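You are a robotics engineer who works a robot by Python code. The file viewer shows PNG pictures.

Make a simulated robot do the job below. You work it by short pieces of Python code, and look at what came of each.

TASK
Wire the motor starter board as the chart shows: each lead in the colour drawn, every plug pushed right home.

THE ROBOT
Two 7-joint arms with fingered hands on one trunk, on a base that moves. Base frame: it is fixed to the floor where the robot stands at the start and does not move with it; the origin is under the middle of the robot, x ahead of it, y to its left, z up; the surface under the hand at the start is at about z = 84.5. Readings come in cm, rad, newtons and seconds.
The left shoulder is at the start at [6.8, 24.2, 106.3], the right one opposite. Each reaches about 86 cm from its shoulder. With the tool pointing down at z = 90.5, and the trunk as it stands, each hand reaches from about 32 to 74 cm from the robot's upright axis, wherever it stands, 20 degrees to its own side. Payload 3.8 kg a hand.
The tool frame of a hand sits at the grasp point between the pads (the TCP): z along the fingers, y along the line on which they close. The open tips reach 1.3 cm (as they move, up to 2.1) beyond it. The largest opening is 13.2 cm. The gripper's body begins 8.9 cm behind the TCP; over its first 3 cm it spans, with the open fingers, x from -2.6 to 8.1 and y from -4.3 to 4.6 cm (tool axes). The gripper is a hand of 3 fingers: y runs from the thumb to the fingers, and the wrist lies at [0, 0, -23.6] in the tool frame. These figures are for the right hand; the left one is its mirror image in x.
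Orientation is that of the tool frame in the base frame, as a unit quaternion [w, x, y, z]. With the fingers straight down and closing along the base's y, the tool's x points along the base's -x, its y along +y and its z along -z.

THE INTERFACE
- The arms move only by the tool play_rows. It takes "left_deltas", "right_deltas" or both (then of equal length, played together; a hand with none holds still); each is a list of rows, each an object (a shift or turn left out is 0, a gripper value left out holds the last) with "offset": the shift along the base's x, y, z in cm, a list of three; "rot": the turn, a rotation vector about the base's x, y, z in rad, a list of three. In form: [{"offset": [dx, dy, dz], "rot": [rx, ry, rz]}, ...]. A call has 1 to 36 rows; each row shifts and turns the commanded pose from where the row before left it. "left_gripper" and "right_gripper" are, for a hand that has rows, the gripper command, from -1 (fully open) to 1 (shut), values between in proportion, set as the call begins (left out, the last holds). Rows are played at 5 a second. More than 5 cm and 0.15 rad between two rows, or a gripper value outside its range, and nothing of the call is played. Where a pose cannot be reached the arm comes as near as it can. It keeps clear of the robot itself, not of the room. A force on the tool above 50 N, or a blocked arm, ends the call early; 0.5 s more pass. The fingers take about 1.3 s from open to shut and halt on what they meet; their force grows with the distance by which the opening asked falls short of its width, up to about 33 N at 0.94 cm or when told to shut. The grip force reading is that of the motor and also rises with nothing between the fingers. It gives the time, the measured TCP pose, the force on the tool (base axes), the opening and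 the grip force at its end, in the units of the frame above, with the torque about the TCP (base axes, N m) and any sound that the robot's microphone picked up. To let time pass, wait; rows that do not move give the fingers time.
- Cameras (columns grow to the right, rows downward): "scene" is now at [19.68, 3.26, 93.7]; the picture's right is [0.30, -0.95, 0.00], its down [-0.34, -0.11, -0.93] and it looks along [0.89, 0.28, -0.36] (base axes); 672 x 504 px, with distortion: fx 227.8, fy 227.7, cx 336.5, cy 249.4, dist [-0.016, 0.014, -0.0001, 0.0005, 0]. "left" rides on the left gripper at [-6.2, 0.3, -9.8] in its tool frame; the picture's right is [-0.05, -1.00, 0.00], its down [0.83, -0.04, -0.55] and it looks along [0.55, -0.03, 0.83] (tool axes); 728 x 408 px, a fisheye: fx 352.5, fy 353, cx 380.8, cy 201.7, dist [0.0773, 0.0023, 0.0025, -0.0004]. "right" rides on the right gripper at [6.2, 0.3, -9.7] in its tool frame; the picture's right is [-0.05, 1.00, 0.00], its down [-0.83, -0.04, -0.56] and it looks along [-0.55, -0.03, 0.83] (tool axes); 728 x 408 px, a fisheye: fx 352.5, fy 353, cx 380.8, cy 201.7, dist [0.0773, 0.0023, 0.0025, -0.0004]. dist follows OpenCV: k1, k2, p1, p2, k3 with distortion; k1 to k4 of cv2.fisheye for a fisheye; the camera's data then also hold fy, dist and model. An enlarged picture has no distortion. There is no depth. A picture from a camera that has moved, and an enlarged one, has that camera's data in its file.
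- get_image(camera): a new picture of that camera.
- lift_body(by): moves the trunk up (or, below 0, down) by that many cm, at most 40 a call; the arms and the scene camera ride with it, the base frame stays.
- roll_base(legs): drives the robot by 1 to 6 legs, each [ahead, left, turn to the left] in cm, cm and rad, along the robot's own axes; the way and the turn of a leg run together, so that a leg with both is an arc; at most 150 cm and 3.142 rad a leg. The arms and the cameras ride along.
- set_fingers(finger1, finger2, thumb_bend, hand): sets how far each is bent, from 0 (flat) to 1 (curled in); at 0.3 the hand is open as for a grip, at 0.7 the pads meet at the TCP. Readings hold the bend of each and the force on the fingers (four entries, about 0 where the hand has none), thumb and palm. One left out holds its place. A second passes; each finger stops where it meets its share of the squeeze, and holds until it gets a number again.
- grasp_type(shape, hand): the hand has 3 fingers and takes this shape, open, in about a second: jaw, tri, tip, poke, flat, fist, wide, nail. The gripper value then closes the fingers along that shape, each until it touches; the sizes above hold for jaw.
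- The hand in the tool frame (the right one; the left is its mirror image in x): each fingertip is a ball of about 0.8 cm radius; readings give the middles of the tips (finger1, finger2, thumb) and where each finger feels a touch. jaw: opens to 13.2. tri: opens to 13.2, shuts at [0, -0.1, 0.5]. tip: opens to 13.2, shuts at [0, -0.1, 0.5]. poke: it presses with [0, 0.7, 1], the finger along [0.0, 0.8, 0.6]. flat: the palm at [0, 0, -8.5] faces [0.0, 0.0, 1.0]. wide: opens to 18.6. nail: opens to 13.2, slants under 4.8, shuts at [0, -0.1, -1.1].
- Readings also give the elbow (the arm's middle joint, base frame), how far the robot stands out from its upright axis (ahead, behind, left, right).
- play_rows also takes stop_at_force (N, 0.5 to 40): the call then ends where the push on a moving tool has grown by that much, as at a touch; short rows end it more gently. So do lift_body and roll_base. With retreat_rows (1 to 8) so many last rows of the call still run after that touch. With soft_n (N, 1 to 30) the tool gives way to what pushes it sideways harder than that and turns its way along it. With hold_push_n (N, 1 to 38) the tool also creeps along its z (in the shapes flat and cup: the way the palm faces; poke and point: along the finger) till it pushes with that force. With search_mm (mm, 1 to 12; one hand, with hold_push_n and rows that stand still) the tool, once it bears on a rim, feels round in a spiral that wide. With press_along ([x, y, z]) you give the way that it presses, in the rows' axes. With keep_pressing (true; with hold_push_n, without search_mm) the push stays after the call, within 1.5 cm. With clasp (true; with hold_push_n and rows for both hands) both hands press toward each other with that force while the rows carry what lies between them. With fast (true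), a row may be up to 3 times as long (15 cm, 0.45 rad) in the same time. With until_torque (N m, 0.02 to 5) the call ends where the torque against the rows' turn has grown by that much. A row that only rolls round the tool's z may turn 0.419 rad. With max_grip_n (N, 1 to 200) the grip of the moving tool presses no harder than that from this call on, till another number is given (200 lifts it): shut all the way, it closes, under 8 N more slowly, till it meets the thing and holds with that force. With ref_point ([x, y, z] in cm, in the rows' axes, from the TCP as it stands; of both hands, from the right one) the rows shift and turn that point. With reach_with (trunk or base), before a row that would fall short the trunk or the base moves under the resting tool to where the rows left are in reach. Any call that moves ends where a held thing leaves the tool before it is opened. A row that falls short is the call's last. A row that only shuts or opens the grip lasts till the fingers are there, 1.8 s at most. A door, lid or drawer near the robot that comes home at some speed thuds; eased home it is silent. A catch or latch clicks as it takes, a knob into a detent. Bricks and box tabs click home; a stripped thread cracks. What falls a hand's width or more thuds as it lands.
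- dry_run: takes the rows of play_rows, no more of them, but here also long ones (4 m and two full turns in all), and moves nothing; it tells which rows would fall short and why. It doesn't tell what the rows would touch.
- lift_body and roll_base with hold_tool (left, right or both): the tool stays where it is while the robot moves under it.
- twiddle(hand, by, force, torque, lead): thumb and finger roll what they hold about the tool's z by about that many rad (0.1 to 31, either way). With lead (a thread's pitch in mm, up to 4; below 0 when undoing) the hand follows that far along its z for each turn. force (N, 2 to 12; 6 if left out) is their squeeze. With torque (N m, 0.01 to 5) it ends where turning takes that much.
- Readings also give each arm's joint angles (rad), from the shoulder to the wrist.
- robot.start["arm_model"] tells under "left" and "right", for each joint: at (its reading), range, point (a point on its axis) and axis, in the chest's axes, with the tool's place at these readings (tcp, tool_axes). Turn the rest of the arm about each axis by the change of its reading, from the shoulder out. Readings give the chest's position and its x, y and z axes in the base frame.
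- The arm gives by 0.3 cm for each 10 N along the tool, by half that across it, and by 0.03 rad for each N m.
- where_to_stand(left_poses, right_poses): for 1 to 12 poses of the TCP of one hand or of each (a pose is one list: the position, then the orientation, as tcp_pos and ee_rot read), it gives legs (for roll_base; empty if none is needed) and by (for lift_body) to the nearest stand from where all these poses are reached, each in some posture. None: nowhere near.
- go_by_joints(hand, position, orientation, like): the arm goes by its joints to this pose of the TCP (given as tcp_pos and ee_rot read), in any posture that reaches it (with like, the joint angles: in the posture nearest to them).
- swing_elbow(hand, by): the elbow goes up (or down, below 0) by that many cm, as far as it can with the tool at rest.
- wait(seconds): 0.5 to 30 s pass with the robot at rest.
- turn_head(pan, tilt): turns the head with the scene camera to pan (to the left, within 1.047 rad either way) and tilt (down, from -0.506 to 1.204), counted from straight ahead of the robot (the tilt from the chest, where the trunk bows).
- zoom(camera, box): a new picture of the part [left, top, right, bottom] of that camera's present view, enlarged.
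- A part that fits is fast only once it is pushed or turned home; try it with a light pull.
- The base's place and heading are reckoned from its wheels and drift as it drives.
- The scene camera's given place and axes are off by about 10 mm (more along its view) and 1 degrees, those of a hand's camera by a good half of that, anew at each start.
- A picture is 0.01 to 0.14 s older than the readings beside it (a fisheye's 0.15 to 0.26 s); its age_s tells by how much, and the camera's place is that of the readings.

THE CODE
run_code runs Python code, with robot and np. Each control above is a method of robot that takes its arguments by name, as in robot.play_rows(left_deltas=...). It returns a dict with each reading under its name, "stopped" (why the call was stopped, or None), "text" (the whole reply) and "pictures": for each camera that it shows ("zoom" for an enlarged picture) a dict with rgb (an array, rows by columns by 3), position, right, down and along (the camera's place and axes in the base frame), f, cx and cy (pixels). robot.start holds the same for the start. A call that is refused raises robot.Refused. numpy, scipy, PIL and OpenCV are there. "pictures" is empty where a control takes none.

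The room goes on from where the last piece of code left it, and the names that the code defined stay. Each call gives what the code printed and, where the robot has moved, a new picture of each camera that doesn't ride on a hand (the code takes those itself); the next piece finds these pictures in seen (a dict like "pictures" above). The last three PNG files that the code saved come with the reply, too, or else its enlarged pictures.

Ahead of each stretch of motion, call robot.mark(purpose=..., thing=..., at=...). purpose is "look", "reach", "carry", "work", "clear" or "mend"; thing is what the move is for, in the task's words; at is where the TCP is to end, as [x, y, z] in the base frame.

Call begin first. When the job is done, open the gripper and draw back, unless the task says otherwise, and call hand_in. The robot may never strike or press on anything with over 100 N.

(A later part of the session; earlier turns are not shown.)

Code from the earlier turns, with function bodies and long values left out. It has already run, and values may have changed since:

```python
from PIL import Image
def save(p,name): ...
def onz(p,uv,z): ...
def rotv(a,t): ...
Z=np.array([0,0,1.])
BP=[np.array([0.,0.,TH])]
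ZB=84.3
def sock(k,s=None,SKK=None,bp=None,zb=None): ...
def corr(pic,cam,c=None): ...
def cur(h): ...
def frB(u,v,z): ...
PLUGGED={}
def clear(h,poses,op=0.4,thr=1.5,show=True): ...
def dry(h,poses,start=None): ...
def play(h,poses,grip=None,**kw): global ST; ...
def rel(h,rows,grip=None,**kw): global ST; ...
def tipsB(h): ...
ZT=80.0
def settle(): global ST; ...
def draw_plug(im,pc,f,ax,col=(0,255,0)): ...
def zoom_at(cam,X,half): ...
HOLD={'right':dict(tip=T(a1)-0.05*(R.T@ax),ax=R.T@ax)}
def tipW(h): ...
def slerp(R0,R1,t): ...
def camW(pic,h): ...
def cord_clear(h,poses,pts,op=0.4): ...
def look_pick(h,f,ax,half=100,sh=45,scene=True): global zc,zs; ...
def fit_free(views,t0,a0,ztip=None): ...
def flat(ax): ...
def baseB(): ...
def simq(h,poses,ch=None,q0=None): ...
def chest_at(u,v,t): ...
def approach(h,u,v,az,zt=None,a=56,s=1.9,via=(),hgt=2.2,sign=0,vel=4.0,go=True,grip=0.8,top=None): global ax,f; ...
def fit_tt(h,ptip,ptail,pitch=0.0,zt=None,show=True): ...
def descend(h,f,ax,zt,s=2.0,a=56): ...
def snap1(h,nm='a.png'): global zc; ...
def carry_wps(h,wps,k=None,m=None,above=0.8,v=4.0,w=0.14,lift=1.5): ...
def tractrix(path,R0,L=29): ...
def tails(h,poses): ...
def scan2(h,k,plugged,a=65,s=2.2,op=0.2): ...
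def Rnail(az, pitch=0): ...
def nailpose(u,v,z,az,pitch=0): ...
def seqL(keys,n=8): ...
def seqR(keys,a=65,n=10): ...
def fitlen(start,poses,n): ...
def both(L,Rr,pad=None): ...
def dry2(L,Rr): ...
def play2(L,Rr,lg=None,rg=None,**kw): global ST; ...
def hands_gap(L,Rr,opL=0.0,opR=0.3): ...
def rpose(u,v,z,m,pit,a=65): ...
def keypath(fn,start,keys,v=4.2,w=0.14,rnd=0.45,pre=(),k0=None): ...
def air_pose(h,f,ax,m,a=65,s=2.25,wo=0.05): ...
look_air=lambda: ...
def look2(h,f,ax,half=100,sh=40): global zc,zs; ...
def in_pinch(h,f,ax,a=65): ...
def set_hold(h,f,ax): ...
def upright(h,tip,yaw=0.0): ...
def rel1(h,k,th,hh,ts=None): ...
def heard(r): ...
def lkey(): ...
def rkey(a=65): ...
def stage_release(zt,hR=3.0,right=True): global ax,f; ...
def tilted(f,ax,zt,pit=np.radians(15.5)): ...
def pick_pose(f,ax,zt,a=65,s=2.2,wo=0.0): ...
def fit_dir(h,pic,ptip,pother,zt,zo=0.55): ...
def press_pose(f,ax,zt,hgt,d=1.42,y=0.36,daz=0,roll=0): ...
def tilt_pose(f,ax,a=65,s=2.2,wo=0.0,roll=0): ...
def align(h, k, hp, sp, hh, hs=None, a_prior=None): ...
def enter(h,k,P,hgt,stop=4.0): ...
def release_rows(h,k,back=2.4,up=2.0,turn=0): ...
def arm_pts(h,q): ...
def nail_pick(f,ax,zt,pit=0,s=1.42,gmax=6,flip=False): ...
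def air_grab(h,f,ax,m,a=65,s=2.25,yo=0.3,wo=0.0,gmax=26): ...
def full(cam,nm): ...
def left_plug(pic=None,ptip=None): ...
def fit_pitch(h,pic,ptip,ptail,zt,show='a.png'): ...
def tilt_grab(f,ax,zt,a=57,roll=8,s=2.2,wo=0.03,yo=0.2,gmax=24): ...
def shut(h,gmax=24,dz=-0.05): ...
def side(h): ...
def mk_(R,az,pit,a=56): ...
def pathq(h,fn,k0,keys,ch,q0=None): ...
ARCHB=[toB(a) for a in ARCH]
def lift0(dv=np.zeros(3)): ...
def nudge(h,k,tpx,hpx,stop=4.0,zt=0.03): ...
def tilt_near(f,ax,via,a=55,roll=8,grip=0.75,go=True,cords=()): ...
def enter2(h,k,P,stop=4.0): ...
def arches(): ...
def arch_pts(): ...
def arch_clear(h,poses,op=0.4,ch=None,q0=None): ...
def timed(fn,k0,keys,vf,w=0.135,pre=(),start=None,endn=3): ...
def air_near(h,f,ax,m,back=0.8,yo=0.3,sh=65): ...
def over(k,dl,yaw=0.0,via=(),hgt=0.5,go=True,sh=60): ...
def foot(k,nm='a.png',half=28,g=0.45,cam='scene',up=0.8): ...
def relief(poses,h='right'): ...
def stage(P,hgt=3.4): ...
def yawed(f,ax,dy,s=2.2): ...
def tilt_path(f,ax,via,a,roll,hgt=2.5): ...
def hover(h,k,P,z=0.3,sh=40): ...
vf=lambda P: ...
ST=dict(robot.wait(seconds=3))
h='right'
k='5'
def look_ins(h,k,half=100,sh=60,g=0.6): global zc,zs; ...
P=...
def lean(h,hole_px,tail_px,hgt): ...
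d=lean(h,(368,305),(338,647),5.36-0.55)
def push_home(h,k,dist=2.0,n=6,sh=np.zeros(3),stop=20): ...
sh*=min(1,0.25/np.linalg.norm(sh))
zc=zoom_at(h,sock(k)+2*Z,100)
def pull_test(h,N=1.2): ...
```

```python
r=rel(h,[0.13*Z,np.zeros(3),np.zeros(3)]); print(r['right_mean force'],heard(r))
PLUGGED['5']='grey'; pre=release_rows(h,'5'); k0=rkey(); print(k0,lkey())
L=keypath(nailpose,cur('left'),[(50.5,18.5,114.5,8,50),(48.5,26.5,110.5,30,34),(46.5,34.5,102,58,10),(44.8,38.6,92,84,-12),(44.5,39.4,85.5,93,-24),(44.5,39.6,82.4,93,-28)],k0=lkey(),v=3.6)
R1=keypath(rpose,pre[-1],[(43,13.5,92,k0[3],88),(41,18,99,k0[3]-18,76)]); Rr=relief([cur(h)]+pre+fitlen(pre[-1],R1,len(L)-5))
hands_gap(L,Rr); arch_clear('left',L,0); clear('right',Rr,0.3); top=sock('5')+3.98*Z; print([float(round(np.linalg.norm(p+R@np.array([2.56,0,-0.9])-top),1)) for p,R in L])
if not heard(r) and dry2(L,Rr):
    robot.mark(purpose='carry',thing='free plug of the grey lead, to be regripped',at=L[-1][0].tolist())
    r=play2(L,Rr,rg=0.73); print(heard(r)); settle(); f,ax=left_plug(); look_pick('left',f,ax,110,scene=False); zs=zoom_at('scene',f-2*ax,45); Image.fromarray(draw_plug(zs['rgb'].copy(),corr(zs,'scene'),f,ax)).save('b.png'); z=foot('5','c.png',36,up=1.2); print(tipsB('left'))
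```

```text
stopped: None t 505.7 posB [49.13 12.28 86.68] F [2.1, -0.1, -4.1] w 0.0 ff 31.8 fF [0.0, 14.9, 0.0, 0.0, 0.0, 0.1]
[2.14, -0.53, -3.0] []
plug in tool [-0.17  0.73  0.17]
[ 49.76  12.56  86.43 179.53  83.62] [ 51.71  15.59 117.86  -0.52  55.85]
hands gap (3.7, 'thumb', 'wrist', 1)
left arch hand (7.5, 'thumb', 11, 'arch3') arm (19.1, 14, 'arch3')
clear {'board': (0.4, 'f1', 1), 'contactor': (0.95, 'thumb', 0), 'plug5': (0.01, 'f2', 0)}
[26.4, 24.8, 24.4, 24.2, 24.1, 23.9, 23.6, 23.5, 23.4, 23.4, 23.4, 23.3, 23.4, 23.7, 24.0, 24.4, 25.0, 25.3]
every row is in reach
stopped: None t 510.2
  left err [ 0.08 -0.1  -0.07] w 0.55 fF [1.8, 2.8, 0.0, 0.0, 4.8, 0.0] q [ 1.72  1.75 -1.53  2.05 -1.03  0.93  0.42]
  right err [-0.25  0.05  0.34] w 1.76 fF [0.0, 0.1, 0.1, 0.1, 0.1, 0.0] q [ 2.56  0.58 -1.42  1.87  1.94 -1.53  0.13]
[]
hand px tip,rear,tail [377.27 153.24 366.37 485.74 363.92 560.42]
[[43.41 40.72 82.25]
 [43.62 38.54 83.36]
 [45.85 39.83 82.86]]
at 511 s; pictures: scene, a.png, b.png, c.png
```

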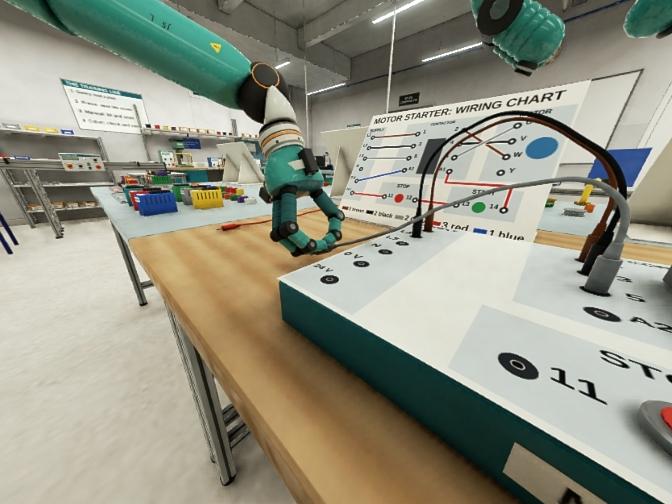

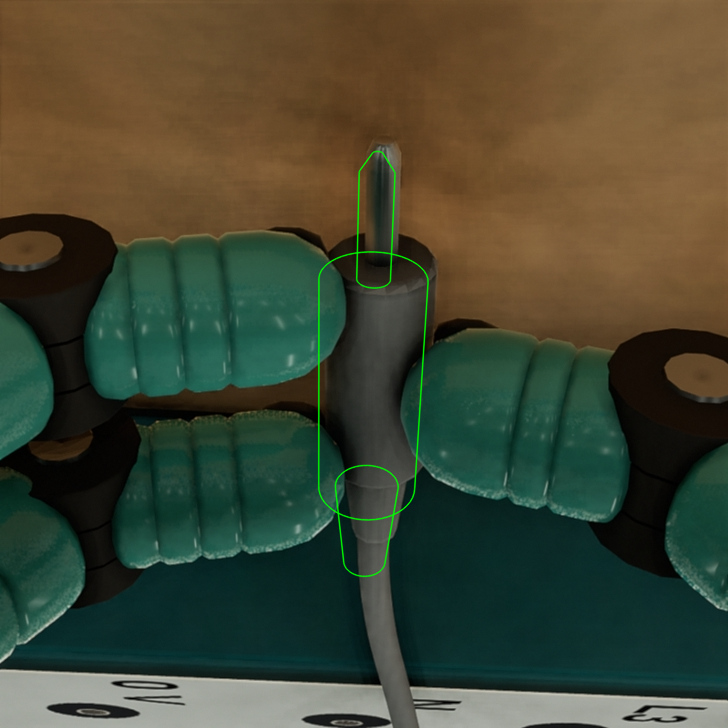

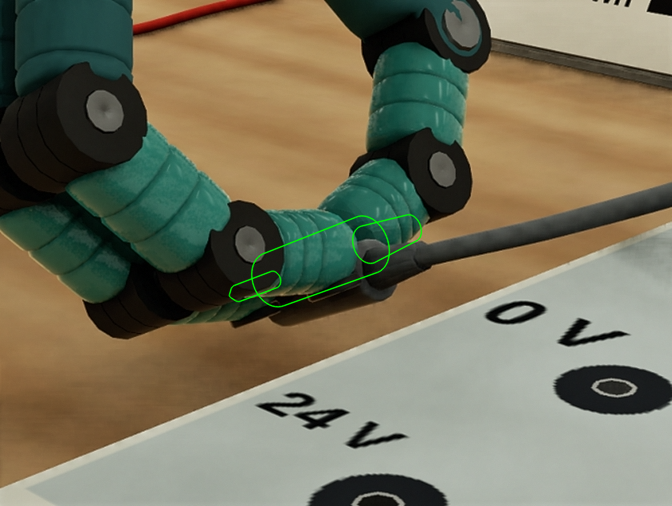

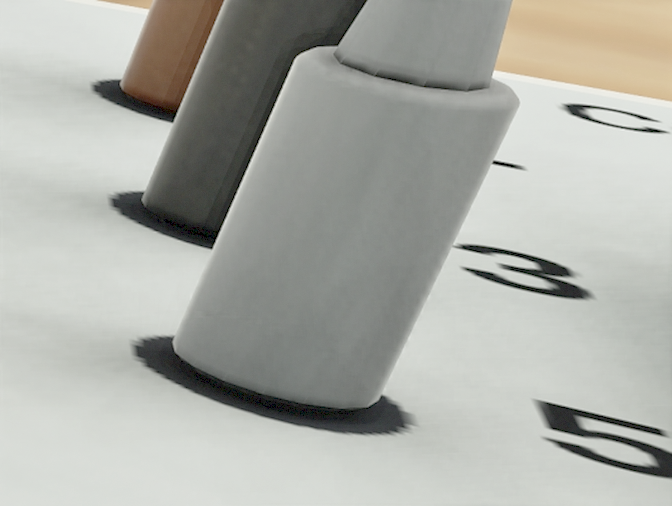

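```python
f,ax=stage(nailpose(44.5,39.7,81.65,93,-30))
zs=zoom_at('scene',f-2*ax,45); Image.fromarray(draw_plug(zs['rgb'].copy(),corr(zs,'scene'),f,ax)).save('b.png')
```

```text
stopped: None t 511.5 err [-0.01 -0.03  0.03] 0.003 F [-0.1, -0.1, -0.9] w 0.55 q [ 1.69  1.76 -1.54  2.04 -0.98  0.89  0.34] elbow [ 20.96  63.06 113.65]
stopped: None t 512.6 posB [44.47 39.37 81.18] F [-0.5, -0.1, -0.3] w 1.79 ff 0.2 fF [0.1, 0.0, 0.0, 0.1, 0.0, 0.0]
stopped: None t 513.8 posB [44.12 41.33 84.06] F [0.0, 0.1, 0.3] w 1.82 ff 0.0 fF [0.0, 0.1, 0.0, 0.0, 0.0, 0.0]
hand px tip,rear,tail [395.84 197.11 383.42 477.25 380.49 543.51]
at 514 s; pictures: scene, a.png, b.png
```

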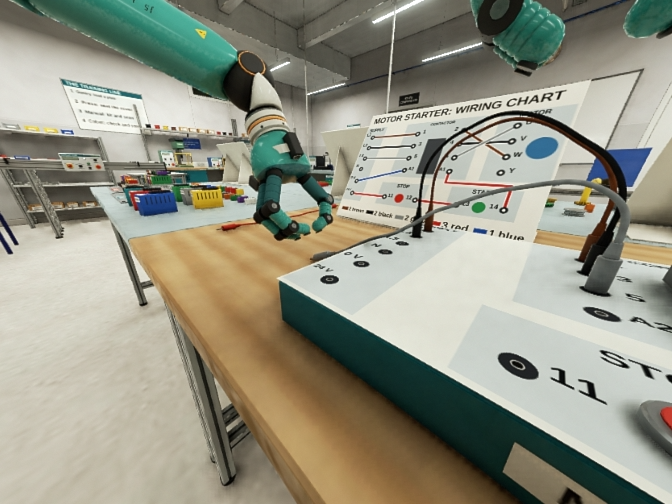

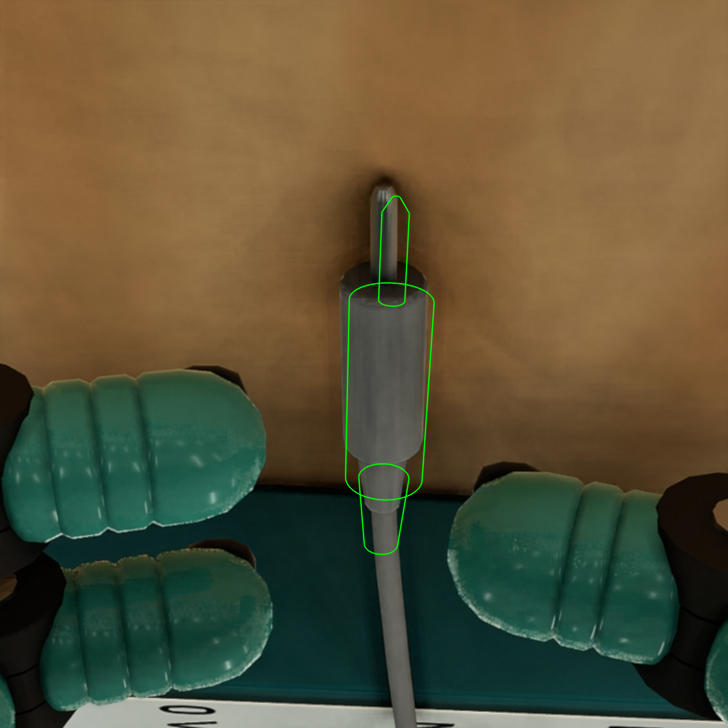

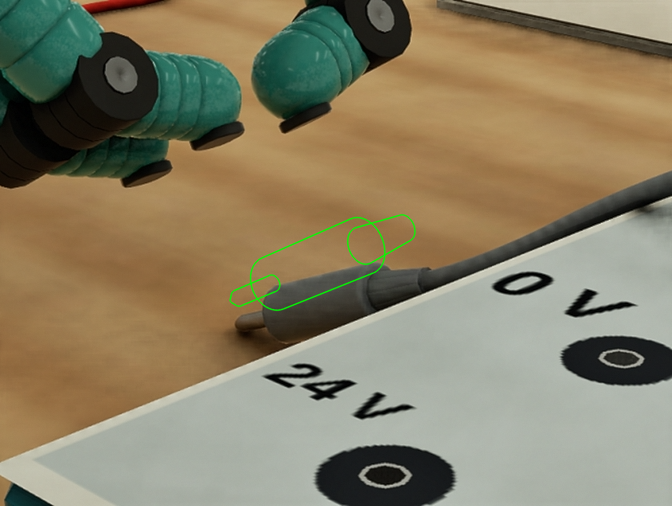

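```python
f,ax=fit_free([(camW(zc,'left'),{'tip':(384,184),'tail':(383,504)},.03),(corr(zs,'scene'),{'tip':(236,324),'tail':(427,279)},.07)],f+1.38*ax,ax,ztip=ZT+0.14)
Rr,Pk=tilt_path(*yawed(f,ax,-4),[(41.5,31,97,124,52)],58,7)
L=keypath(nailpose,cur('left'),[(44,47,91,97,-22),(42,60,104,105,-5)],k0=lkey())
Rr=[cur('right')]*1+Rr; print(len(L),len(Rr)); L,Rr=both(L,Rr,pad='left' if len(L)<len(Rr) else 'right'); hands_gap(L,Rr); clear('right',Rr+[Pk],0.3); arch_clear('right',Rr+[Pk])
crd=np.array([frB(*x) for x in [(49,13,88.5),(49,14,92.5),(48.4,18,92.5),(47,26,88.3),(45.5,33,84.7),(44.8,37,82.5)]]); cord_clear('right',Rr[::2]+[Pk],crd)
if dry2(L,Rr):
    robot.mark(purpose='reach',thing='free plug of the grey lead',at=Pk[0].tolist()); play2(L,Rr,lg=0.7,rg=0.76); settle(); look_pick('right',f,ax,100,45)
```

```text
tip [44.24 41.99 80.16] az 95.1 pitch 24.5 res [ 0.   0.   0.1  0.1 -0.1  0.1  0.3 -0.3 -0.1  0.2]
8 15
hands gap (17.7, 'f2', 'cam', 12)
clear {'table': (0.84, 'f2', 15), 'board': (0.58, 'thumb', 15)}
right arch hand (2.0, 'wrist', 15, 'arch3') arm (2.0, 15, 'arch3')
cord [(9.3, 'f2'), (9.2, 'f2'), (9.7, 'f2'), (9.9, 'f2'), (8.8, 'f2'), (6.9, 'f2'), (5.1, 'f2'), (2.2, 'f2'), (1.7, 'thumb')]
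every row is in reach
stopped: None t 517.8
  left err [ 0.06 -0.11  0.08] w 1.96 fF [0.0, 0.0, 0.0, 0.0, 0.0, 0.0] q [ 1.98  1.96 -1.19  1.67 -1.17  1.83  0.44]
  right err [ 0.04 -0.05 -0.17] w 1.61 fF [0.0, 0.0, 0.1, 0.0, 0.1, 0.1] q [ 2.24  0.3  -1.65  1.45  1.84 -0.66  1.18]
hand px tip,rear,tail [410.54 231.54 350.89 502.73 330.87 593.74]
at 518 s; pictures: scene, a.png, b.png
```

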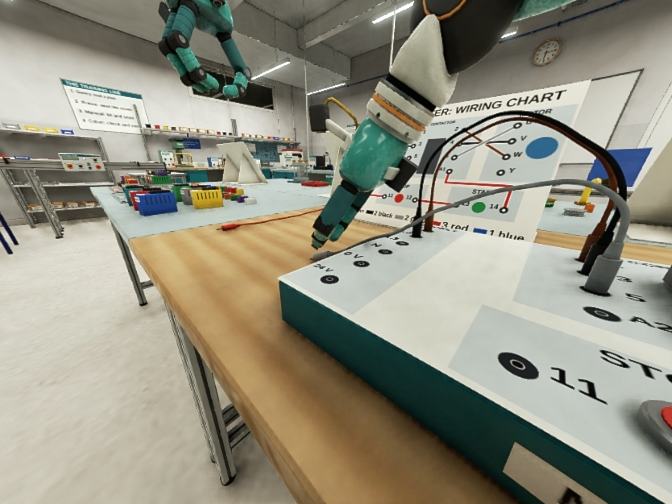

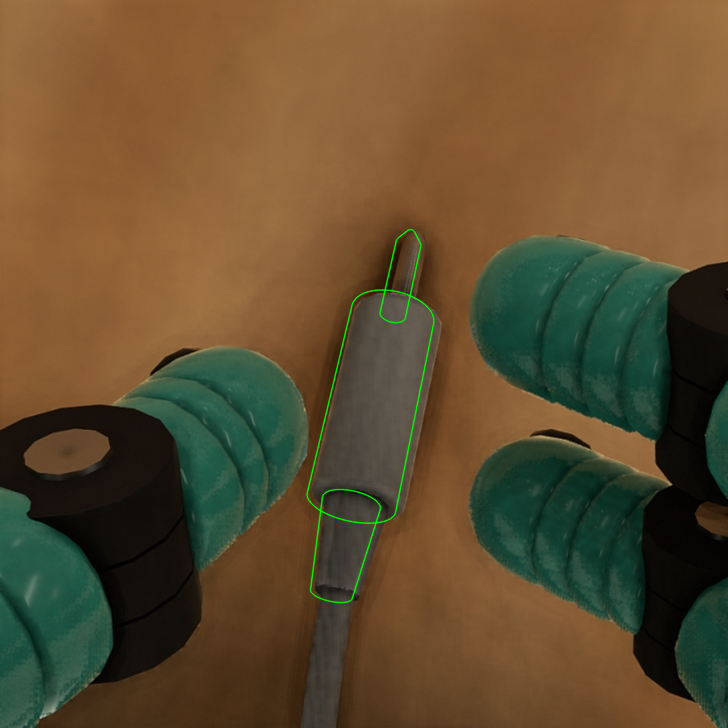

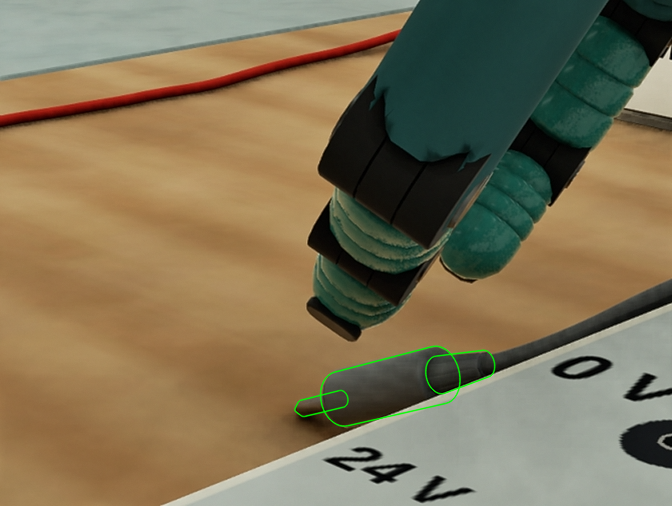

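```python
h='right'
f,ax=fit_free([(camW(zc,h),{'tip':(415,231),'rear':(356,504),'tail':(336,593)},.03),(corr(zs,'scene'),{'tip':(294,409),'tail':(492,362)},.06)],f+1.38*ax,ax,ztip=ZT+0.14)
fy,ay=yawed(f,ax,-4); tilt_grab(fy,ay,ZT,a=58,roll=7,s=2.28,yo=0.15,wo=0.05); look_pick(h,f,ax,100,45)
```

```text
tip [44.28 42.02 80.16] az 95.4 pitch 24.0 res [ 0.  -0.4 -0.1  0.1 -0.3  0.4  0.6  1.1 -0.2 -1.5  0.5  0.3]
shift [-0.11 -0.09 -2.44]
stopped: None t 519.7 err [ 0.04 -0.07 -0.04] 0.005 F [0.0, 0.1, 0.4] w 1.61 q [ 2.19  0.29 -1.67  1.44  1.8  -0.62  1.18] elbow [ 46.11  -3.75 111.25]
[2.65 1.33 1.64] [0.0, 0.0, 0.0, 0.0, 0.1, 0.1]
front in pinch (p,n,w) [2.38 0.1  0.18] axis [ 1. -0.  0.]
hand px tip,rear,tail [416.1  195.24 330.35 504.95 300.66 612.19]
hand px tip,rear,tail [405.07 192.41 341.08 509.4  319.   618.77]
at 520 s; pictures: scene, a.png, b.png
```

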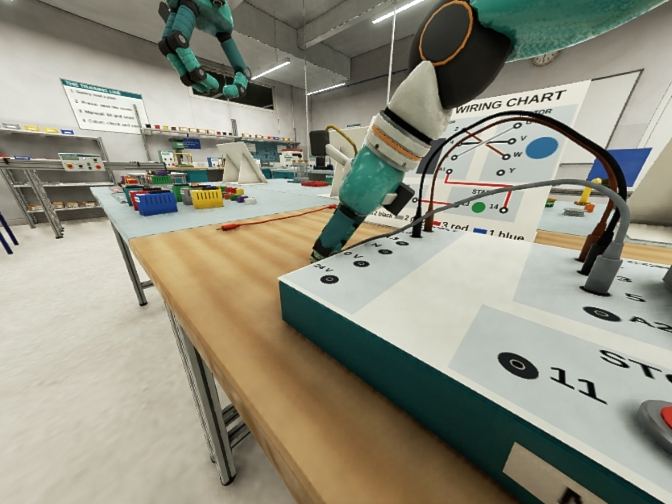

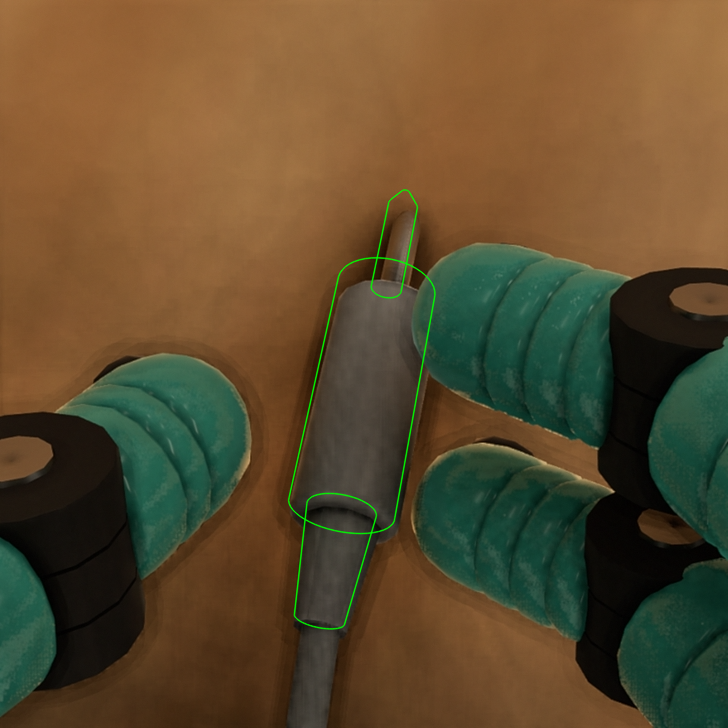

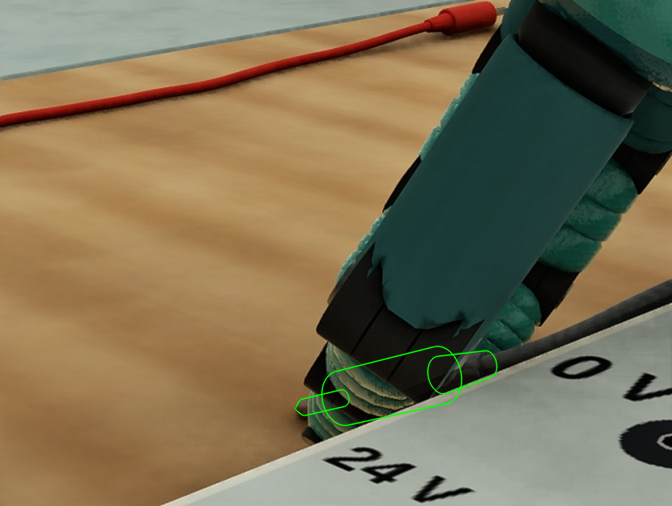

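```python
rel(h,[np.zeros(3)],grip=1.0,max_grip_n=24); settle(); print(ST['right_fingertips'],ST['right_finger forces']); look2(h,f,ax,100,45)
```

```text
stopped: None t 520.8 posB [44.26 38.73 82.23] F [-0.5, 0.5, -0.7] w 0.22 ff 23.8 fF [0.1, 6.9, 0.0, 0.0, 6.8, 0.0]
[[1.17, -0.16, 0.13], [-1.16, 1.24, 0.73], [-0.01, -0.71, 0.17]] [0.0, 16.8, 0.0, 0.0, 21.6, 0.1]
at 521 s; pictures: scene, a.png, b.png
```

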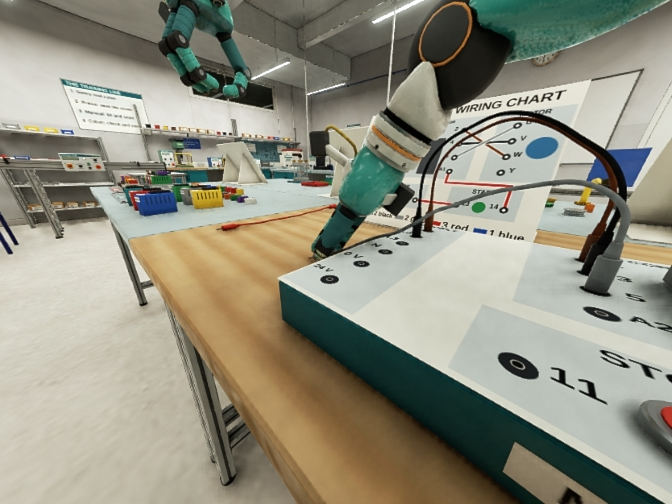

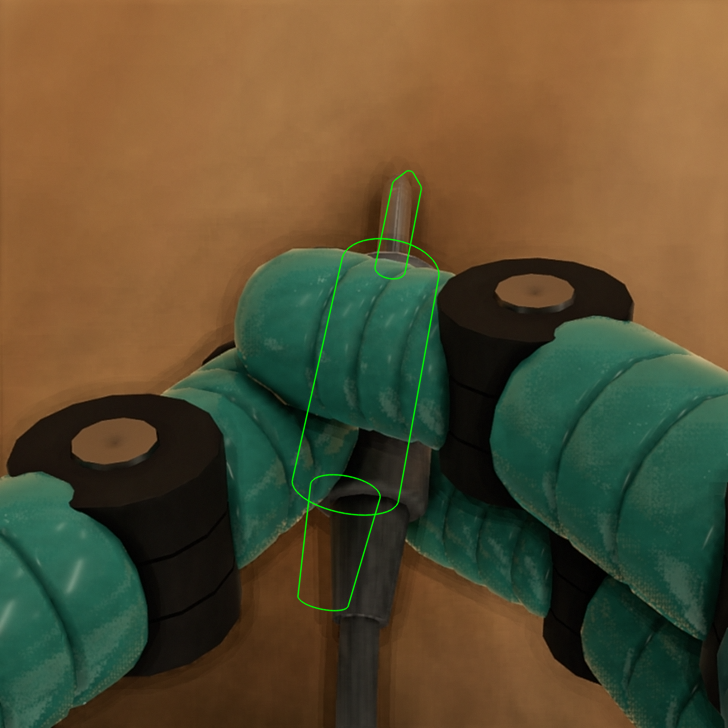

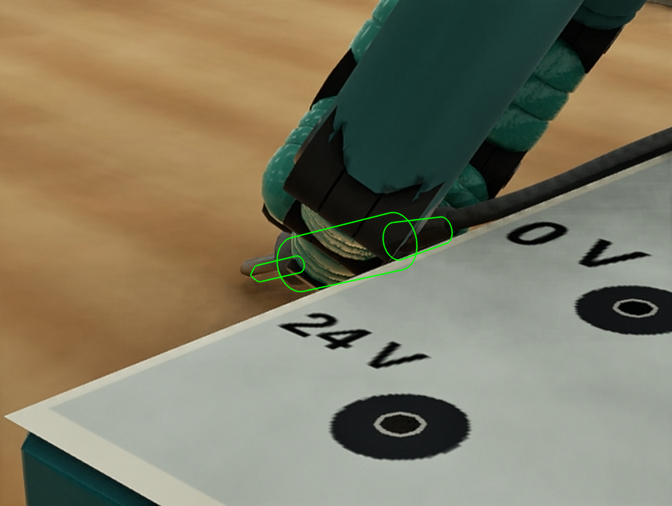

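```python
f,ax=fit_free([(camW(zc,h),{'tip':(402,179),'rear':(374,506),'tail':(361,614)},.03),(corr(zs,'scene'),{'tip':(242,269)},.06)],f+1.38*ax,ax)
set_hold(h,f,ax); side(h); print(rkey())
poses=carry_wps(h,[(44.4,38.9,84.5,101,26),(44.6,38,88.5,108,39),(46.2,33.5,91.5,132,66),(48.5,30.2,90.5,170,85)],'L3',178,above=0.6,v=3.0,w=0.13,lift=1.0); print(simq(h,poses)); arch_clear(h,poses,-0.3)
```

```text
tip [44.19 41.92 80.31] az 101.1 pitch 24.9 res [ 0.  -0.5 -1.5 -0.6 -0.9  0.4  0.9  3.4  0.5]
front in pinch (p,n,w) [ 2.18 -0.03  0.54] axis [ 0.98 -0.15  0.08]
tips dist,s [(1.62, 1.59), (1.16, 2.09), (1.23, 2.21)] tool ax [0.5  0.11 0.86]
offset toward pocket 0.26
[44.47 38.54 81.55 88.39 31.17]
17 rows
clear {'board': (1.38, 'thumb', 0)}
every row is in reach
(array([ 2.58,  0.17, -1.78,  1.56,  1.57, -1.26,  0.27]), np.float64(0.01), np.float64(0.38))
right arch hand (2.5, 'wrist', 0, 'arch3') arm (2.5, 0, 'arch3')
at 521 s; pictures: scene
```

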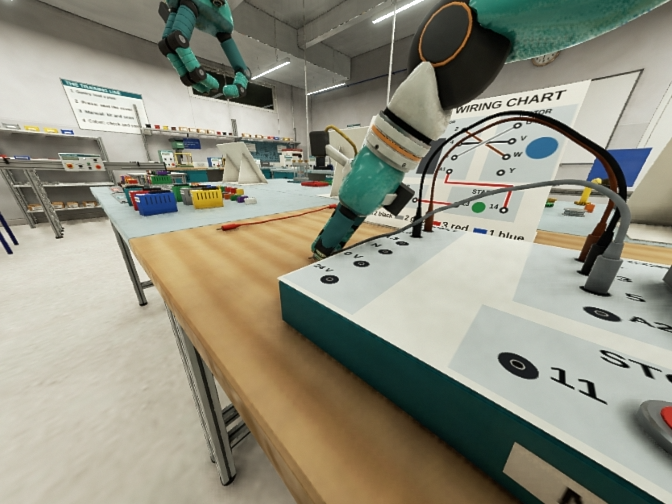

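```python
robot.mark(purpose='carry',thing='grey plug to socket L3',at=poses[-1][0].tolist())
r=play(h,poses); settle(); print(ST['right_finger forces'],heard(r)); k='L3'; look_ins(h,k,100,45)
```

```text
stopped: None t 525.2 err [-0.12 -0.11  0.25] 0.006 F [0.3, -0.5, 0.4] w 0.06 q [ 2.6   0.18 -1.78  1.57  1.58 -1.26  0.27] elbow [ 40.03   1.67 122.19]
[0.0, 17.8, 0.0, 0.0, 21.9, 0.0] []
tip,front,rear,tail px [[373.0, 250.0], [365.0, 347.0], [345.0, 573.0], [336.0, 685.0]] socket px [380. 206.]
tip,front,rear,tail px [[330.0, 328.0], [340.0, 246.0], [360.0, 72.0], [370.0, -7.0]] socket px [327. 373.]
at 526 s; pictures: scene, a.png, b.png
```

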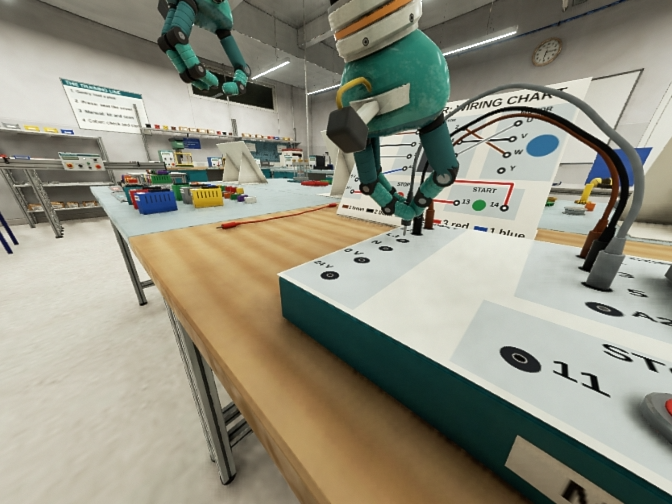

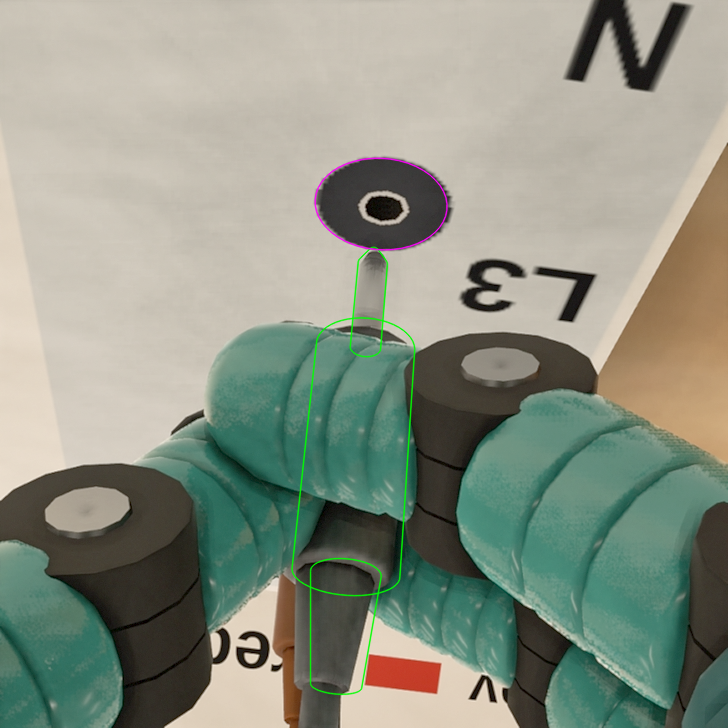

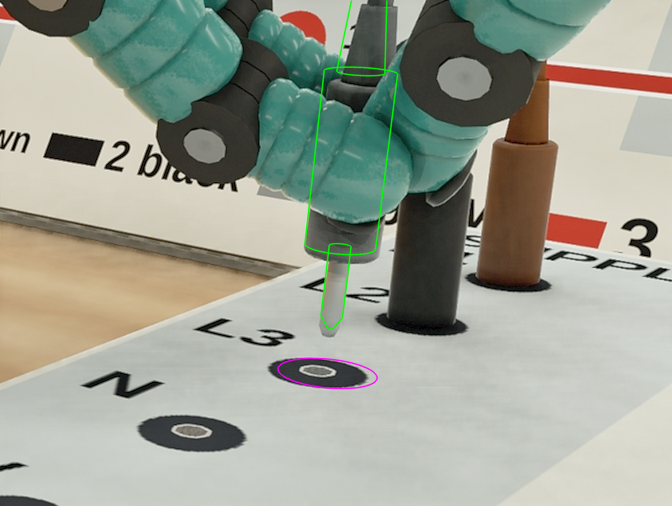

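```python
P,hg=align(h,k,{'tip':(376,250),'rear':(339,575),'tail':(323,685)},{'tip':(328,336),'front':(341,252),'rear':(366,82),'tail':(378,5)},(384,207),(318,371))
def hover(h,k,P,z=0.3,sh=40):
    p,R=cur(h); T=(P[0]+z*Z,P[1]); play(h,[(p+(T[0]-p)*[.7,.7,.4],slerp(R,T[1],.7)),T]); settle(); look_ins(h,k,100,sh)
robot.mark(purpose='work',thing='grey plug into socket L3',at=(P[0]-1.4*Z).tolist())
hover(h,k,P,sh=45)
```

```text
hole-tip [-0.02  0.07 -0.66] axis [-0.04  0.02 -1.  ] tilt 2.7 res [-0.6  0.1 -0.3 -0.6  0.4 -0.8 -0.6 -0.9 -0.4  0.2  0.1 -0.3  0.1 -0.5]
stopped: None t 526.5 err [ 0.16  0.13 -0.24] 0.004 F [0.6, 0.3, -0.5] w 0.07 q [ 2.61  0.14 -1.79  1.56  1.56 -1.28  0.29] elbow [ 39.49   2.54 121.81]
tip,front,rear,tail px [[382.0, 265.0], [370.0, 363.0], [345.0, 586.0], [333.0, 695.0]] socket px [373. 250.]
tip,front,rear,tail px [[333.0, 325.0], [343.0, 246.0], [362.0, 78.0], [371.0, 2.0]] socket px [334. 331.]
at 527 s; pictures: scene, a.png, b.png
```

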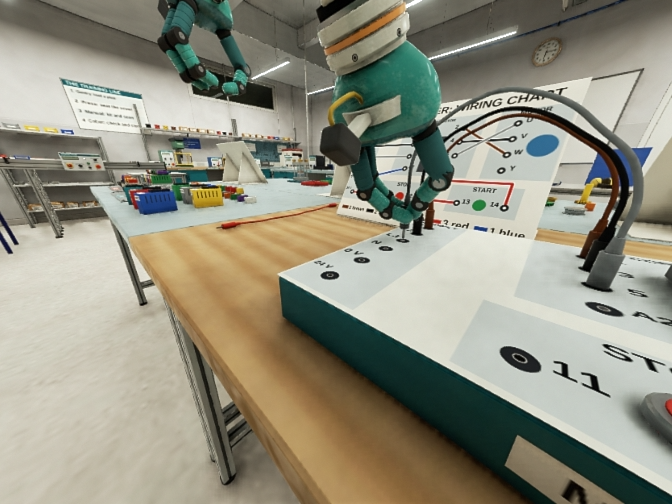

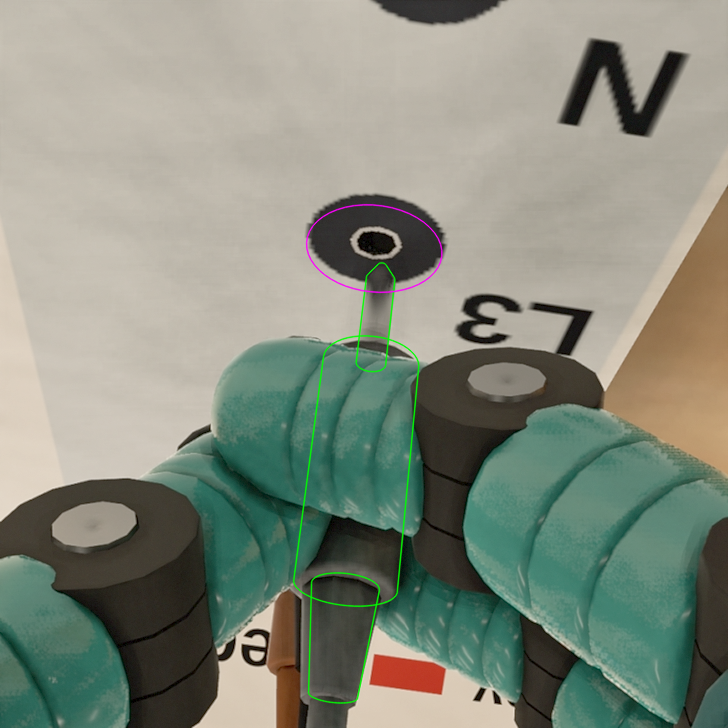

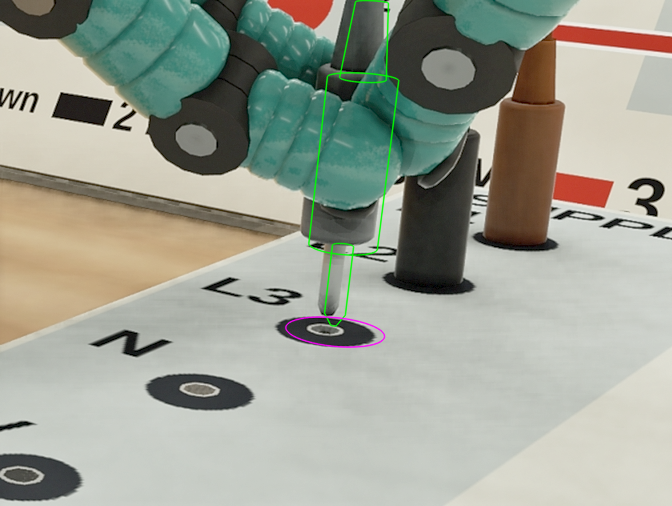

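```python
P,hg=align(h,k,{'tip':(381,266),'rear':(344,587),'tail':(330,696)},{'tip':(327,317),'front':(338,235),'rear':(357,69)},(376,242),(325,330))
def enter2(h,k,P,stop=4.0,bias=0.05):
    t=P[0]+P[1]@HOLD[h]['tip']; d=t-tipW(h)[0]; hg=-d[2]; d[2]=0; z0=cur(h)[0][2]; d=d+bias*flat(-cur(h)[1][:,2])
    rel(h,[d-0.1*hg*Z,-0.5*hg*Z,-(0.4*hg+0.1)*Z,-0.3*Z,-0.3*Z,-0.3*Z,-0.15*Z],stop_at_force=stop); dep=z0-cur(h)[0][2]-hg; print('depth',round(dep,2)); return dep
dep=enter2(h,k,P); look_ins(h,k,100,45)
```

```text
hole-tip [-0.26 -0.11 -0.14] axis [ 0.01  0.   -1.  ] tilt 0.5 res [ 0.   0.2 -0.3  0.5 -0.1  0.7  0.1  0.2 -0.4  1.  -0.3  0.6]
stopped: stopped in row 7 (right hand): the force on the tool changed by as much as was asked; the commanded pose now lies on the row's line, as far along as the tool got t 528.9 posB [48.06 29.14 87.62] F [0.7, 0.1, -1.7] w 0.05 ff 24.0 fF [0.0, 18.6, 0.0, 0.0, 22.8, 0.1]
depth 0.59
tip,front,rear,tail px [[378.0, 252.0], [366.0, 350.0], [339.0, 575.0], [326.0, 685.0]] socket px [365. 302.]
tip,front,rear,tail px [[329.0, 326.0], [338.0, 247.0], [356.0, 80.0], [364.0, 4.0]] socket px [342. 291.]
at 529 s; pictures: scene, a.png, b.png
```

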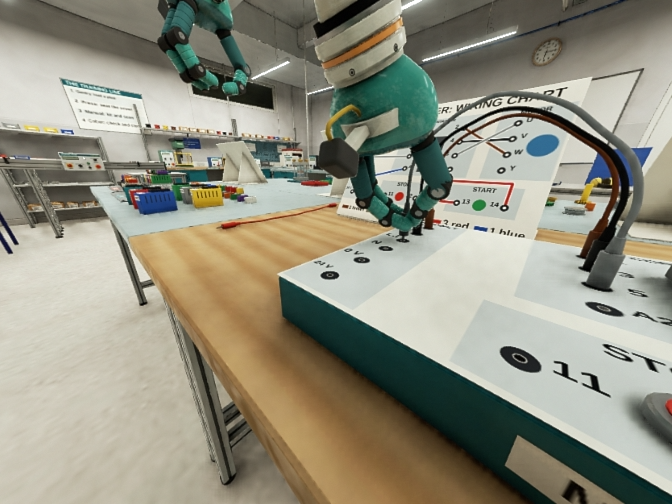

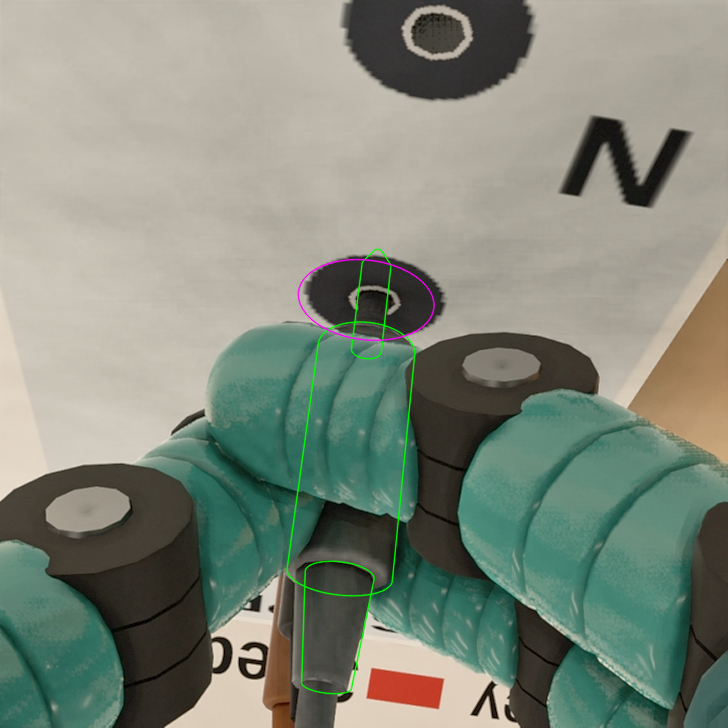

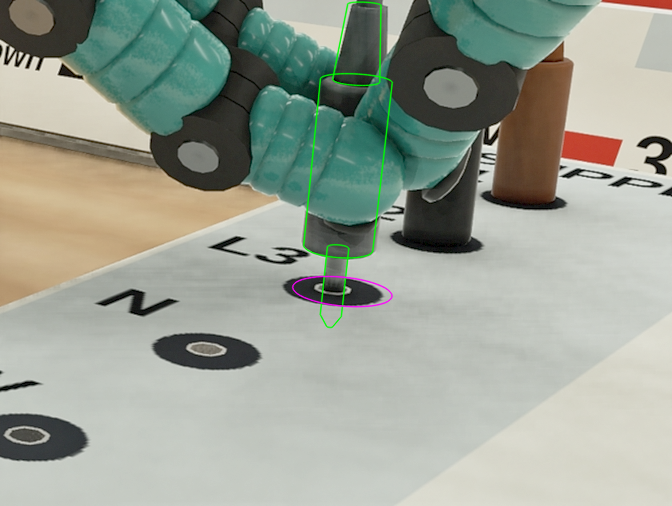

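```python
ok=push_home(h,k,2.0); z=foot(k,'b.png',18)
if ok: pull_test(h,1.5)
z=foot(k,'a.png',18)
```

```text
stopped: None t 530.4 posB [48.04 29.14 86.79] F [1.5, -1.5, 17.9] w 0.12 ff 31.8 fF [0.0, 27.0, 0.0, 0.1, 34.1, 0.1]
['heard: snap'] down 0.83 [[1.16, -0.29, 0.05], [-1.2, 1.07, 0.62], [-0.02, -0.76, 0.31]] [1.66 2.29 2.15]
stopped: None t 531.2 posB [48.28 29.13 86.82] F [0.6, 0.2, -1.4] w 0.09 ff 32.2 fF [0.0, 25.0, 0.0, 0.0, 30.8, 0.0]
mean [0.19, 0.34, -1.73] rose 0.03 []
at 531 s; pictures: scene, b.png, a.png
```

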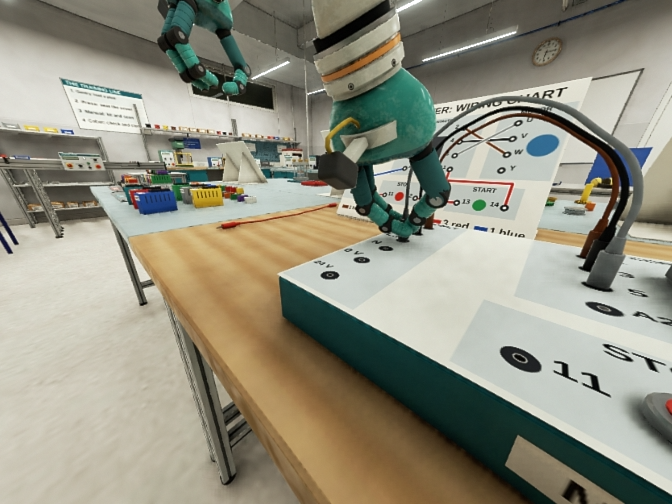

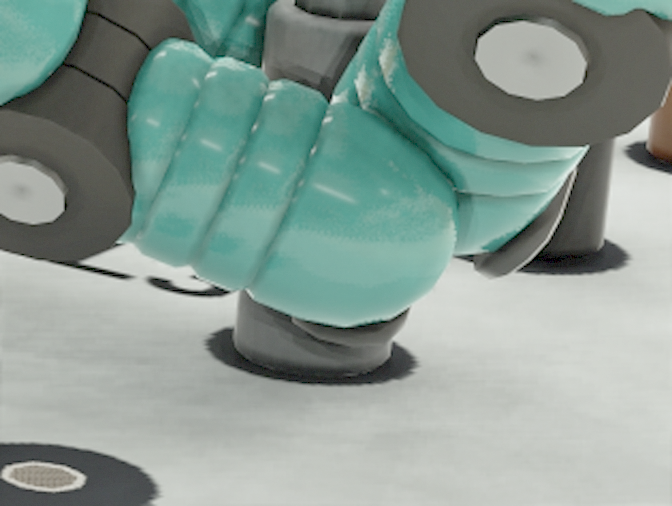

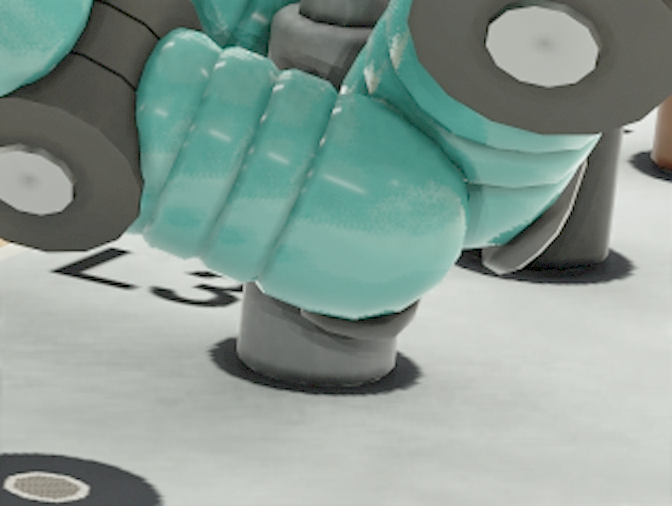

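```python
PLUGGED['L3']='grey'; h='right'
ARCHB.append(np.array([(49,13,88.5),(49,13,93),(49,16.5,98),(49,21.5,100.5),(49,26.5,98),(49,29.5,93),(49,29.5,88.5)]))
pre=release_rows(h,'L3'); k0=rkey(); print(k0)
Rr=keypath(rpose,cur(h),[(42.5,28,93,172,90),(39,21,104,168,82)],pre=pre); clear(h,Rr,0.3); arch_clear(h,Rr); t=dry(h,Rr); print(t[:300],simq(h,Rr))
if t.startswith('every'):
    robot.mark(purpose='clear',thing='grey plug in L3',at=Rr[-1][0].tolist()); r=play(h,Rr,grip=0.73); print(heard(r)); settle()
    z=foot('L3','b.png',24,up=1.2); Ps=full('scene','a.png'); Pr=full('right','c.png')
LK=[(66,4,104,80,0),(75.9,-9.5,80.55,90,0),(76,-17,97,45,30),(76,-28,110,-10,50),(76,-35,118,-35,55),(66,-25,135,-32,56),(55,-14,140,-25,56)]
for st in [(5,-6,-0.35),(6,-8,-0.35),(7,-6,-0.3),(5,-8,-0.4)]:
    ch=chest_at(*st); print(st,'L',pathq('left',nailpose,(60,24,104,80,-5),LK,ch)[0])
```

```text
plug in tool [-0.64  0.27  0.42]
[ 49.    29.22  86.78 163.28  97.46]
clear {'board': (0.34, 'f1', 0), 'plugL3': (0.23, 'f2', 0)}
right arch hand (1.5, 'f2', 0, 'arch4') arm (10.4, 0, 'arch4')
every row is in reach
right fingertips at the last pose, as now bent (base frame): [[30.4, 29.5, 104.2], [31.7, 32.0, 104.0], [31.7, 29.9, 104.2]] (array([ 2.76,  0.51, -1.45,  1.79,  2.02, -1.54,  0.04]), np.float64(0.03), np.float64(0.21))
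stopped: None t 533.9 err [-0.3  -0.17  0.33] 0.005 F [-0.5, -0.6, 0.3] w 1.75 q [ 2.72  0.5  -1.38  1.79  1.98 -1.6   0.06] elbow [ 39.23  -7.77 128.8 ]
[]
(5, -6, -0.35) L [(0.0, 0.11), (0.0, 0.51), (0.0, 0.29), (0.0, 0.55), (0.0, 0.52), (0.0, 0.23), (0.0, 0.04)]
(6, -8, -0.35) L [(0.0, 0.11), (0.0, 0.52), (0.0, 0.26), (0.0, 0.56), (0.0, 0.53), (0.0, 0.23), (0.0, 0.04)]
(7, -6, -0.3) L [(0.0, 0.12), (0.0, 0.52), (0.0, 0.28), (0.0, 0.53), (0.0, 0.5), (0.0, 0.21), (0.0, 0.04)]
(5, -8, -0.4) L [(0.0, 0.11), (0.0, 0.53), (0.0, 0.25), (0.0, 0.58), (0.0, 0.55), (0.0, 0.24), (0.0, 0.04)]
at 534 s; pictures: scene, b.png, a.png, c.png
```

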